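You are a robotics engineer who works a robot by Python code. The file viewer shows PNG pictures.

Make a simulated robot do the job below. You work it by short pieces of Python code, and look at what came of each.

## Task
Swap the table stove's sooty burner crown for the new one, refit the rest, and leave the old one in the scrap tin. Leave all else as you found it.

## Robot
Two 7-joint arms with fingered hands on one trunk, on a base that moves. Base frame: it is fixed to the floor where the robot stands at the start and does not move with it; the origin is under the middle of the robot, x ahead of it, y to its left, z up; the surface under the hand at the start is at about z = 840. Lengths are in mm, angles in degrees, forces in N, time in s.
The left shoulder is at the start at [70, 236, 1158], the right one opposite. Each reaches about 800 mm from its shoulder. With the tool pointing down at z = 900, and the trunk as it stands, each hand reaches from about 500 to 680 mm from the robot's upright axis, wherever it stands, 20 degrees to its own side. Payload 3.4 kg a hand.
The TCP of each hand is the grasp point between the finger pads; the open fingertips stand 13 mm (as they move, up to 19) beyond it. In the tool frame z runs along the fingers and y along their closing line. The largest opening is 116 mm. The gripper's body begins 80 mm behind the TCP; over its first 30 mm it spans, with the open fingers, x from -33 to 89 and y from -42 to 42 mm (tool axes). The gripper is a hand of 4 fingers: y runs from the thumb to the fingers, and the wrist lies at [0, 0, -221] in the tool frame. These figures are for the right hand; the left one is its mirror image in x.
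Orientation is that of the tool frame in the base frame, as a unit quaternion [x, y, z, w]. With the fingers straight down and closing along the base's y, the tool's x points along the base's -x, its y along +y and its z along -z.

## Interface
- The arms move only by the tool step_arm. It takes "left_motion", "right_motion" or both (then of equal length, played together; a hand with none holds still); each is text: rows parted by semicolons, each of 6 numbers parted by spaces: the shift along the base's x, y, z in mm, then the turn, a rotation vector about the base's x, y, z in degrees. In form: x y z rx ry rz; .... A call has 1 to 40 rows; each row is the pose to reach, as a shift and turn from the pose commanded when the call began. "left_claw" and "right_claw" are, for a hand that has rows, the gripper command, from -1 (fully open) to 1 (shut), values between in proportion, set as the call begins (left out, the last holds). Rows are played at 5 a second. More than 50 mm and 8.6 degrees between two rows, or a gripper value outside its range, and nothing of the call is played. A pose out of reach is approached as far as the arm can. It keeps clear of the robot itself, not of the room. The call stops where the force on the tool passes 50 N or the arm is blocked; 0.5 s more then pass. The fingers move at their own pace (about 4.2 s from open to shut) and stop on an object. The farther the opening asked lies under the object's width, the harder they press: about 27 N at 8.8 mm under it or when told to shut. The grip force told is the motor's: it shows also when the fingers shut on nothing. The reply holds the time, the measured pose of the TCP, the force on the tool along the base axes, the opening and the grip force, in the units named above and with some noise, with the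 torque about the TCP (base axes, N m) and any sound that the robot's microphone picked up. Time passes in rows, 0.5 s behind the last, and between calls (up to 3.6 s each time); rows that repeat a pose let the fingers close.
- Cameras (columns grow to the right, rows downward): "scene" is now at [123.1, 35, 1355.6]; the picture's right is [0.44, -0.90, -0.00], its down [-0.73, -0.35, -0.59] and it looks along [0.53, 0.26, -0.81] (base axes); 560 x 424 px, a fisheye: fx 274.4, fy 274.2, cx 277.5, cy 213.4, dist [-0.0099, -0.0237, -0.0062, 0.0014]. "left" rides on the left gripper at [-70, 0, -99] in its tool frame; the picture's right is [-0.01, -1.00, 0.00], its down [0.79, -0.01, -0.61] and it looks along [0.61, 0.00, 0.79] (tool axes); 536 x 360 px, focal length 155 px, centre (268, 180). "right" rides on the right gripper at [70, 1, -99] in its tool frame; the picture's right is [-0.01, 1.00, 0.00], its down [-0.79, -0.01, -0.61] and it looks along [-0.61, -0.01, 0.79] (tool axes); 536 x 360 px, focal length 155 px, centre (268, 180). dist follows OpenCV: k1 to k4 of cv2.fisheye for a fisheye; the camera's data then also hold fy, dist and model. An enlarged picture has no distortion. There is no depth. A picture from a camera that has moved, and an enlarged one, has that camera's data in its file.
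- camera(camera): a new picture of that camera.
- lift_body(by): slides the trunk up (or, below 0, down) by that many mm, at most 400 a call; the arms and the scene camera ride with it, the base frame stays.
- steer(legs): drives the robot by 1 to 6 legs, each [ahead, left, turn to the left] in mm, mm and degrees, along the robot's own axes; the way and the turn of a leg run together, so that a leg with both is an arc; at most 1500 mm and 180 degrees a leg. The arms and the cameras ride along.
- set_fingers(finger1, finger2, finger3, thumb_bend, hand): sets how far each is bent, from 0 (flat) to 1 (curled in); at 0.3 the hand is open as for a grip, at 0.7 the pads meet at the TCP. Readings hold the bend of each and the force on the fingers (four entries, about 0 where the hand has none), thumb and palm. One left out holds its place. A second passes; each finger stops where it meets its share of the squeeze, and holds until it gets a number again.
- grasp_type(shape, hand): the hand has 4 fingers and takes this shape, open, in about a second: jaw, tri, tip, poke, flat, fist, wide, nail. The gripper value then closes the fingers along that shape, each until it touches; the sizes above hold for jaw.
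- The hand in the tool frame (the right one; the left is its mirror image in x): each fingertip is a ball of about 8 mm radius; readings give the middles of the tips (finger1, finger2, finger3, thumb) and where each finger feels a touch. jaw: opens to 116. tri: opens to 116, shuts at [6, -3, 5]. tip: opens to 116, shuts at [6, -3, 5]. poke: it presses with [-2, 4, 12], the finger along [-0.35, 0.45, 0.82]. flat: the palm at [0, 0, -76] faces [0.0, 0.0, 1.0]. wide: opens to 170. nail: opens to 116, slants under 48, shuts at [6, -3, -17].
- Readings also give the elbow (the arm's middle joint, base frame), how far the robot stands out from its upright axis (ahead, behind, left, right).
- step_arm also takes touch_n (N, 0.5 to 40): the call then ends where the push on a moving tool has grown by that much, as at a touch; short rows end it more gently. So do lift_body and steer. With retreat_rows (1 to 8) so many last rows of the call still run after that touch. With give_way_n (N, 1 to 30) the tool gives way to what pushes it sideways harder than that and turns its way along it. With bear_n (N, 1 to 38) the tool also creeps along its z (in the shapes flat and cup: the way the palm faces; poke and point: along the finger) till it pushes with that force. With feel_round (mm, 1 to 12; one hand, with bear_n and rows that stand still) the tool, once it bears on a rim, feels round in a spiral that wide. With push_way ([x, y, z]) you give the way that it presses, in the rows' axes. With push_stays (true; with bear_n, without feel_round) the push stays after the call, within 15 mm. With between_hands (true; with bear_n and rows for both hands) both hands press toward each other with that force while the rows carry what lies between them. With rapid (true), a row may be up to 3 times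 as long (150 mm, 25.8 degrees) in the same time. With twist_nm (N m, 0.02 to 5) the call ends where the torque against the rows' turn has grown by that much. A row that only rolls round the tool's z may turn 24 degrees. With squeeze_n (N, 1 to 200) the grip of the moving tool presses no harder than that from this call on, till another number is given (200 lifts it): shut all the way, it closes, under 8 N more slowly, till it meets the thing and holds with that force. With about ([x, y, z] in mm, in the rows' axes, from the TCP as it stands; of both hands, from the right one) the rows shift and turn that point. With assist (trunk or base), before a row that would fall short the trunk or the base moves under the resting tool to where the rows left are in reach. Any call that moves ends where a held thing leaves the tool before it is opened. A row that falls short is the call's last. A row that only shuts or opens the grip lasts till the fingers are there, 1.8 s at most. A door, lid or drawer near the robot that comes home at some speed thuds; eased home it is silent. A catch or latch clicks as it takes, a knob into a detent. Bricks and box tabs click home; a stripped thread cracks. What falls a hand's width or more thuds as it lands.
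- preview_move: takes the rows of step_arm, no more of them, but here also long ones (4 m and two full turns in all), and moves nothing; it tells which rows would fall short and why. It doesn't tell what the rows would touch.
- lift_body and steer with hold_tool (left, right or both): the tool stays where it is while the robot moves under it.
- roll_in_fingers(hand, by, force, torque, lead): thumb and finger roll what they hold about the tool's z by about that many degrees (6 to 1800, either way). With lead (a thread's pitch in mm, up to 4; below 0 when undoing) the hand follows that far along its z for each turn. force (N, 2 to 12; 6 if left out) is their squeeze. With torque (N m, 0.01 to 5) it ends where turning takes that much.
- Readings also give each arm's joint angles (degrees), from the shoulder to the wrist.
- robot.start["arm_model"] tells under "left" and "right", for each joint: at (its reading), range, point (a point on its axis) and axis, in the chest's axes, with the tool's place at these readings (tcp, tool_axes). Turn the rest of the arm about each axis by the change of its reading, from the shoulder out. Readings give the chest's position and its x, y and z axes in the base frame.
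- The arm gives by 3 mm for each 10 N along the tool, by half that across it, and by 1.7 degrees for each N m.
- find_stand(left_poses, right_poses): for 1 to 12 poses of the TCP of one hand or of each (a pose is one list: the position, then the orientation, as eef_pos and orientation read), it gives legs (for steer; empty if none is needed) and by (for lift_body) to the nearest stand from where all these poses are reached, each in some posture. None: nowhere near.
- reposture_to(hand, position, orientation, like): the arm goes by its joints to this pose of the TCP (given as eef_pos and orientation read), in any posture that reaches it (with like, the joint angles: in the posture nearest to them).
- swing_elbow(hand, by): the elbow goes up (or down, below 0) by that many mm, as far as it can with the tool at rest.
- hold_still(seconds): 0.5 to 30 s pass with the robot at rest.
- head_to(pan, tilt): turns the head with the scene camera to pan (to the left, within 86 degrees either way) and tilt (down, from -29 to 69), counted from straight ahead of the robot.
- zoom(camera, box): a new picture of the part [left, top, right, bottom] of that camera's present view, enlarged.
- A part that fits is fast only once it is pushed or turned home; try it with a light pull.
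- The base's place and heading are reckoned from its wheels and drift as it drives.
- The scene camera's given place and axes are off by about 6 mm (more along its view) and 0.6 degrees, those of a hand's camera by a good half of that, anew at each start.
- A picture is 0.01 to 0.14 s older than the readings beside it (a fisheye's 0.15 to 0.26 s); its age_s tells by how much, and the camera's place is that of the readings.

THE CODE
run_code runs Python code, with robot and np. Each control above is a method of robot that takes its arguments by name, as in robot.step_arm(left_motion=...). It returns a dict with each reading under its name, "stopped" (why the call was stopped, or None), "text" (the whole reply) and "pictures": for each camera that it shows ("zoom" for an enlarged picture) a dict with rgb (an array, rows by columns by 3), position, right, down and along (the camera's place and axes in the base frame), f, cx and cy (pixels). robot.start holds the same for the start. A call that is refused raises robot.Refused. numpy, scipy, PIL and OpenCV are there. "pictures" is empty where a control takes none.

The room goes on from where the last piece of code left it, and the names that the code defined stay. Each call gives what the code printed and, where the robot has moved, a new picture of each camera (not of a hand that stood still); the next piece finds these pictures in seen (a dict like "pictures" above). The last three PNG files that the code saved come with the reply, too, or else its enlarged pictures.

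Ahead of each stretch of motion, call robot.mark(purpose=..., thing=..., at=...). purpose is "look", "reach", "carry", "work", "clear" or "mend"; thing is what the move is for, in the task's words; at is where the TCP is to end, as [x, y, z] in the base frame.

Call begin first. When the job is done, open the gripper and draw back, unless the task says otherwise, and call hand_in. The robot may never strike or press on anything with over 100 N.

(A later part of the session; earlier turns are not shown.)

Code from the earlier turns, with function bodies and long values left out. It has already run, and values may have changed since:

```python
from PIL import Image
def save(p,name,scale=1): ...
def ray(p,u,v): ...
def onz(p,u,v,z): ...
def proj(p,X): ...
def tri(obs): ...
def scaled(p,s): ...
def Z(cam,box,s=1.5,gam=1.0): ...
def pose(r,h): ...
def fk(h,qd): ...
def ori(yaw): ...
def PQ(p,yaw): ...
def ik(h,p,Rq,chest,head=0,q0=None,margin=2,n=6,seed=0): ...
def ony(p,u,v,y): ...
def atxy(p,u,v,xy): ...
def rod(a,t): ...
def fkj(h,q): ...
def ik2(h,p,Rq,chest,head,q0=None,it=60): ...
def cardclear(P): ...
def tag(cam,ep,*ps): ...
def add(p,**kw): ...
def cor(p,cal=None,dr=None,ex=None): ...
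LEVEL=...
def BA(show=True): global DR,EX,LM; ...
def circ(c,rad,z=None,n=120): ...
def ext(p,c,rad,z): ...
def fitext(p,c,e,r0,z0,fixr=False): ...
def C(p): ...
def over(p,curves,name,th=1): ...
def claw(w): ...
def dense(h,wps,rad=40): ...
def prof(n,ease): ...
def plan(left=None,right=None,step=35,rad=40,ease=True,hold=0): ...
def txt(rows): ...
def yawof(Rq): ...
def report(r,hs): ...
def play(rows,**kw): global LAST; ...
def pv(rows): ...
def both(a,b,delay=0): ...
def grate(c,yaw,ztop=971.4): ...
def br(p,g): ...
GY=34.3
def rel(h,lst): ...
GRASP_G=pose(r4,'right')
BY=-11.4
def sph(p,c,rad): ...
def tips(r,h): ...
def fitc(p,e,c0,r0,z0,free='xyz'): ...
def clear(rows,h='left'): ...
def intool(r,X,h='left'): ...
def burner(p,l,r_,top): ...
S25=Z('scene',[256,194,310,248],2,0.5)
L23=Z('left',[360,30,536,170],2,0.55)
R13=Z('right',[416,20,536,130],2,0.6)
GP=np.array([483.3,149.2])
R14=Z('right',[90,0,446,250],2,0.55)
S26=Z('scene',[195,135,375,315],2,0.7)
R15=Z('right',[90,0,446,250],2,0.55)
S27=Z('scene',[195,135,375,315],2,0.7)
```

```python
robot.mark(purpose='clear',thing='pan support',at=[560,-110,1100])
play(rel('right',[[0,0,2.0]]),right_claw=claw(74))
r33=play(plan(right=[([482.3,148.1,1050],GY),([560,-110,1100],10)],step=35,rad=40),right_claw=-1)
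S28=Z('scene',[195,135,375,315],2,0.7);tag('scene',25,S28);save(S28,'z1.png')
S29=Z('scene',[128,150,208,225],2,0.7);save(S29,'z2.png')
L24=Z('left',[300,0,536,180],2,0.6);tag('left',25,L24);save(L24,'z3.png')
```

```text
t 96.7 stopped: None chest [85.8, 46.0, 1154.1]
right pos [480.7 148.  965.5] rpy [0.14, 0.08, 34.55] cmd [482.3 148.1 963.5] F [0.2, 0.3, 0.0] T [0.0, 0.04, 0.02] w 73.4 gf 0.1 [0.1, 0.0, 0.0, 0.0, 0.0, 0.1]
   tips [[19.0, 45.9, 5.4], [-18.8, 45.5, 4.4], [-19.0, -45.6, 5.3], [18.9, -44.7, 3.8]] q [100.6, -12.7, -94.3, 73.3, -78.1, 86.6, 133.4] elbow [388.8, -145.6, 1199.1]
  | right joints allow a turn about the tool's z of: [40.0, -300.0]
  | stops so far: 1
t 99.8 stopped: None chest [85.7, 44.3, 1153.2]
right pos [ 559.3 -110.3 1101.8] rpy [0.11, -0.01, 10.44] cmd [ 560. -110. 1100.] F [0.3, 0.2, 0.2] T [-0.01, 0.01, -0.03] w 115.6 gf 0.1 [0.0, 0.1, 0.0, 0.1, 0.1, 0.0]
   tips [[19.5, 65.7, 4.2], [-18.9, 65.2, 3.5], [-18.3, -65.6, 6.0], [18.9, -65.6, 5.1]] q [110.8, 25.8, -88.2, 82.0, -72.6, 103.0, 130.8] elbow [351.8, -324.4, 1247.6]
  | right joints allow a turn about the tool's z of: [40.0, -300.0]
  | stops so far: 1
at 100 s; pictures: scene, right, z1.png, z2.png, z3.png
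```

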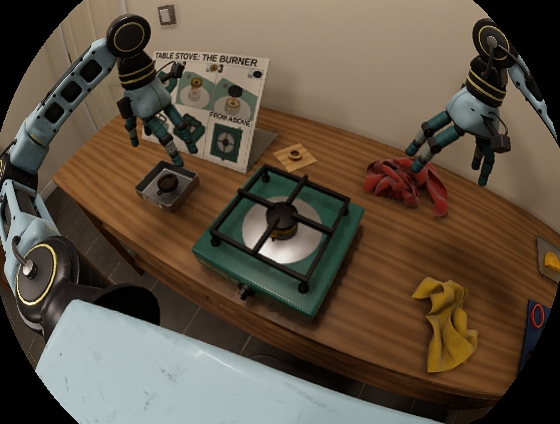

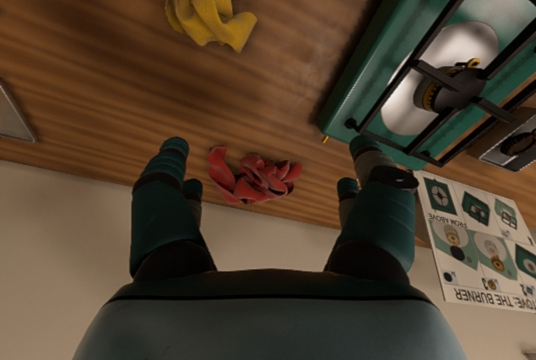

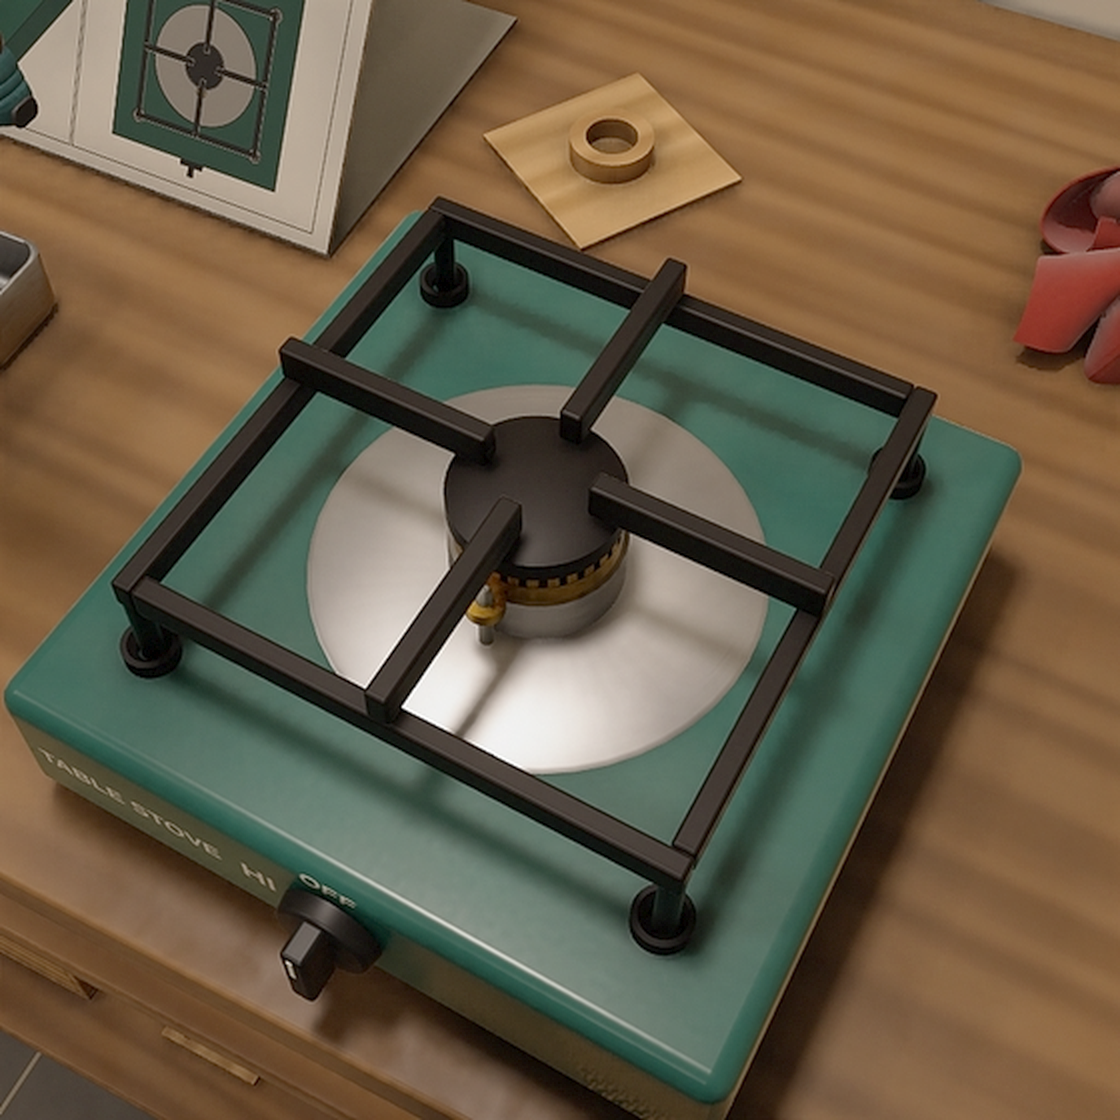

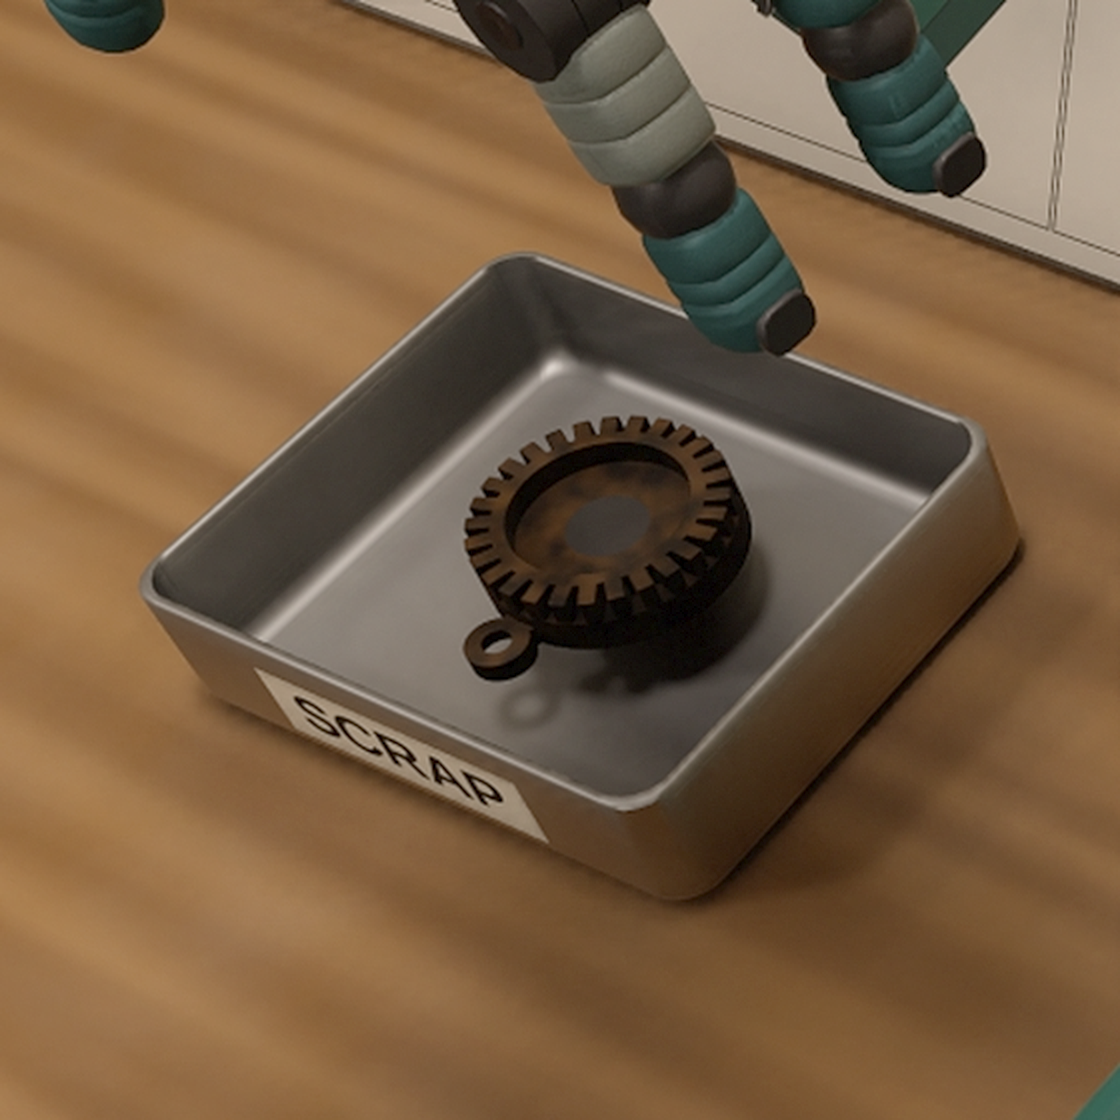

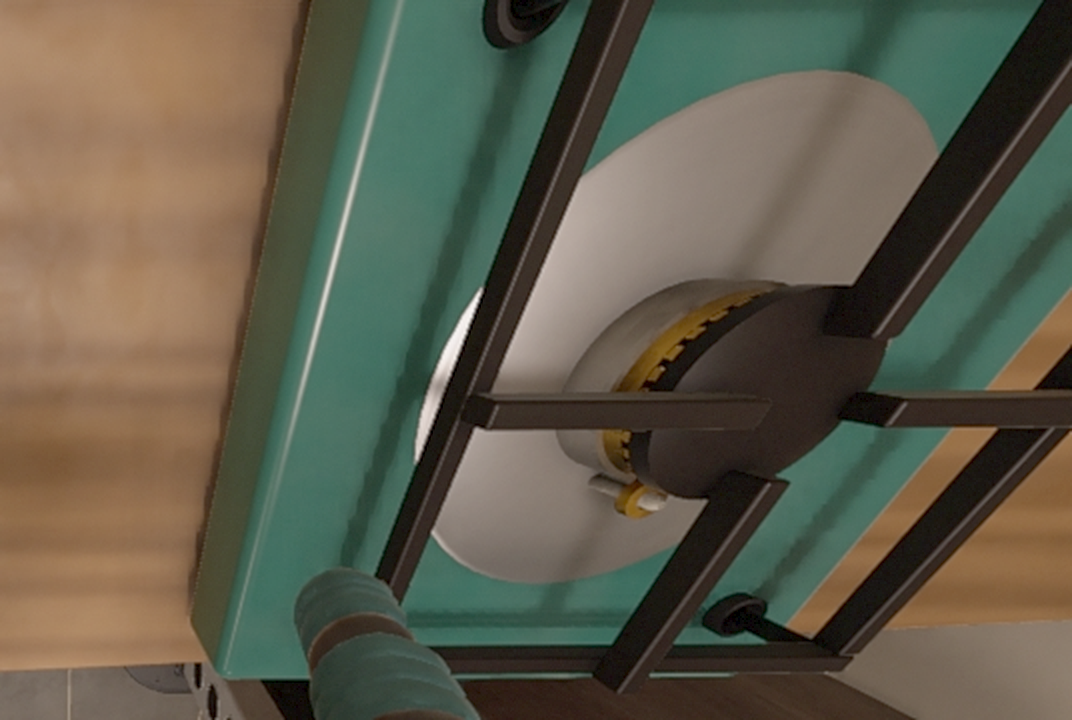

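```python
for k,a,b in (('left_out',(285,342),(489,412)),('left_in',(490,433),(762,413)),('right_in',(597,478),(897,410)),('back_in',(571,411),(886,338)),('front_in',(511,498),(780,481)),('front_out',(375,696),(626,691))):
    X,e=tri([(C(S28),*a),(C(L24),*b)]);print(k,X-LM[k],e)
scn=robot.camera(camera='scene')['pictures']['scene'];tag('scene',25,scn)
ims=[]
for k in LEVEL[2]:
    u,v=proj(C(scn),LM[k])[0];ims.append(Z('scene',[u-14,v-18,u+14,v+10],1,0.5)['rgb'])
Image.fromarray(np.vstack([np.hstack(ims[:2]),np.hstack(ims[2:])])).save('z1.png')
save(Z('right',[330,95,390,150],1.5,0.5),'z2.png')
save(Z('scene',[256,194,310,248],1.5,0.6),'z3.png')
```

```text
left_out [ 0.6  0.  -1.8] [0.4, 0.4]
left_in [-0.2 -0.9 -1.4] [0.6, 0.6]
right_in [ 0.6 -0.7 -1. ] [0.6, 0.6]
back_in [-0.5 -0.4  0. ] [1.0, 1.0]
front_in [ 0.  -0.3 -0.6] [0.4, 0.4]
front_out [-0.2 -0.5 -1.3] [0.3, 0.3]
at 100 s; pictures: z1.png, z2.png, z3.png
```

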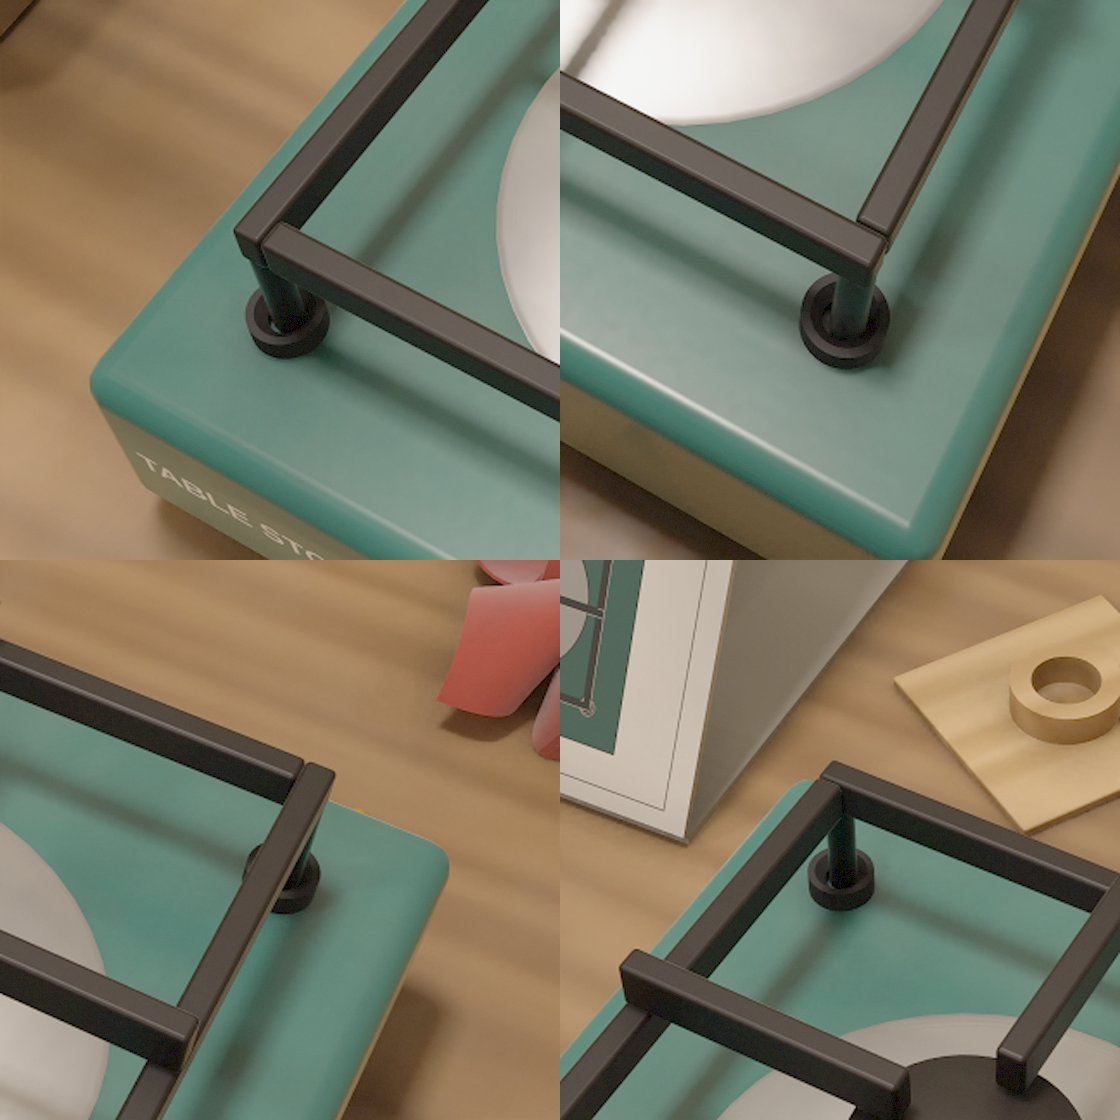

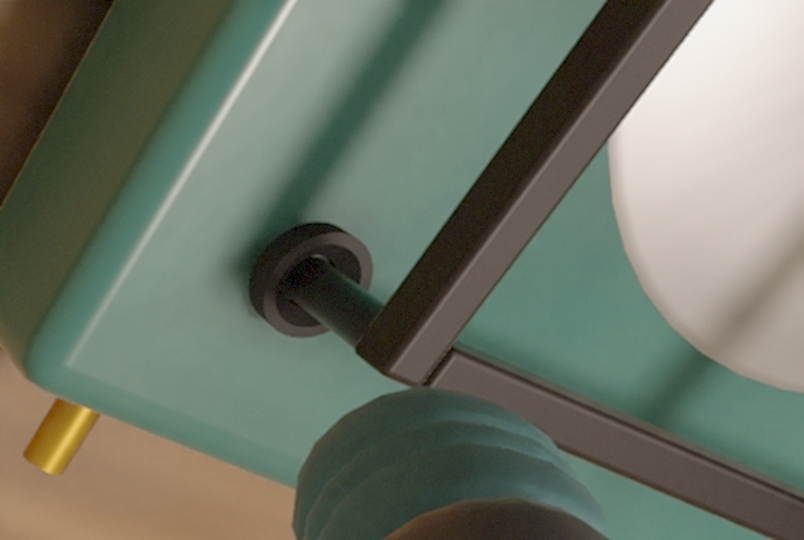

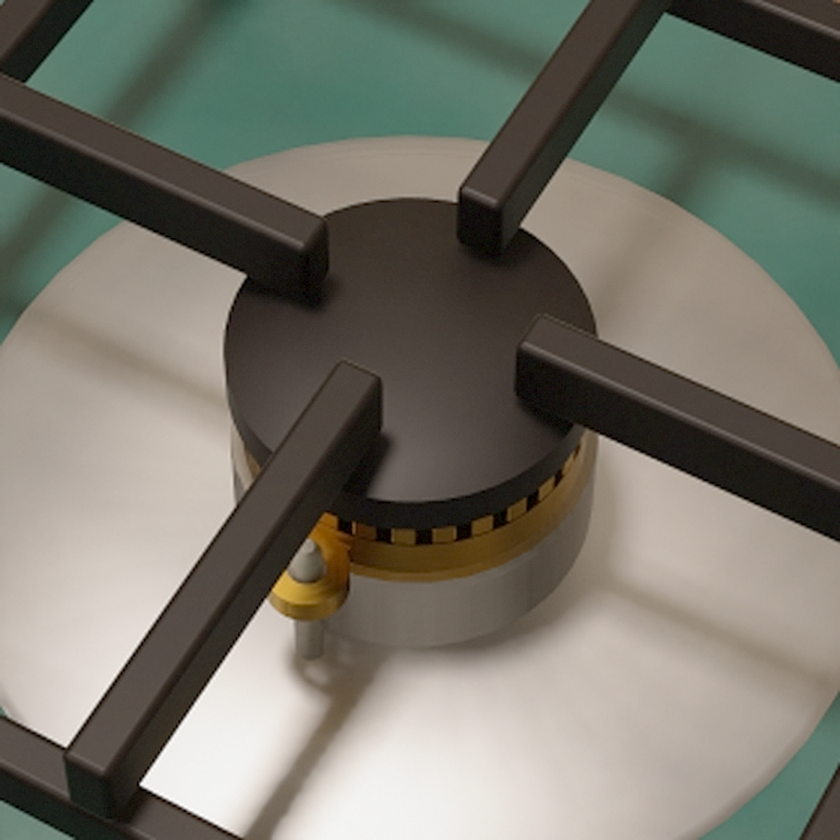

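Request:
hand_in()

```text
Handed in.
```

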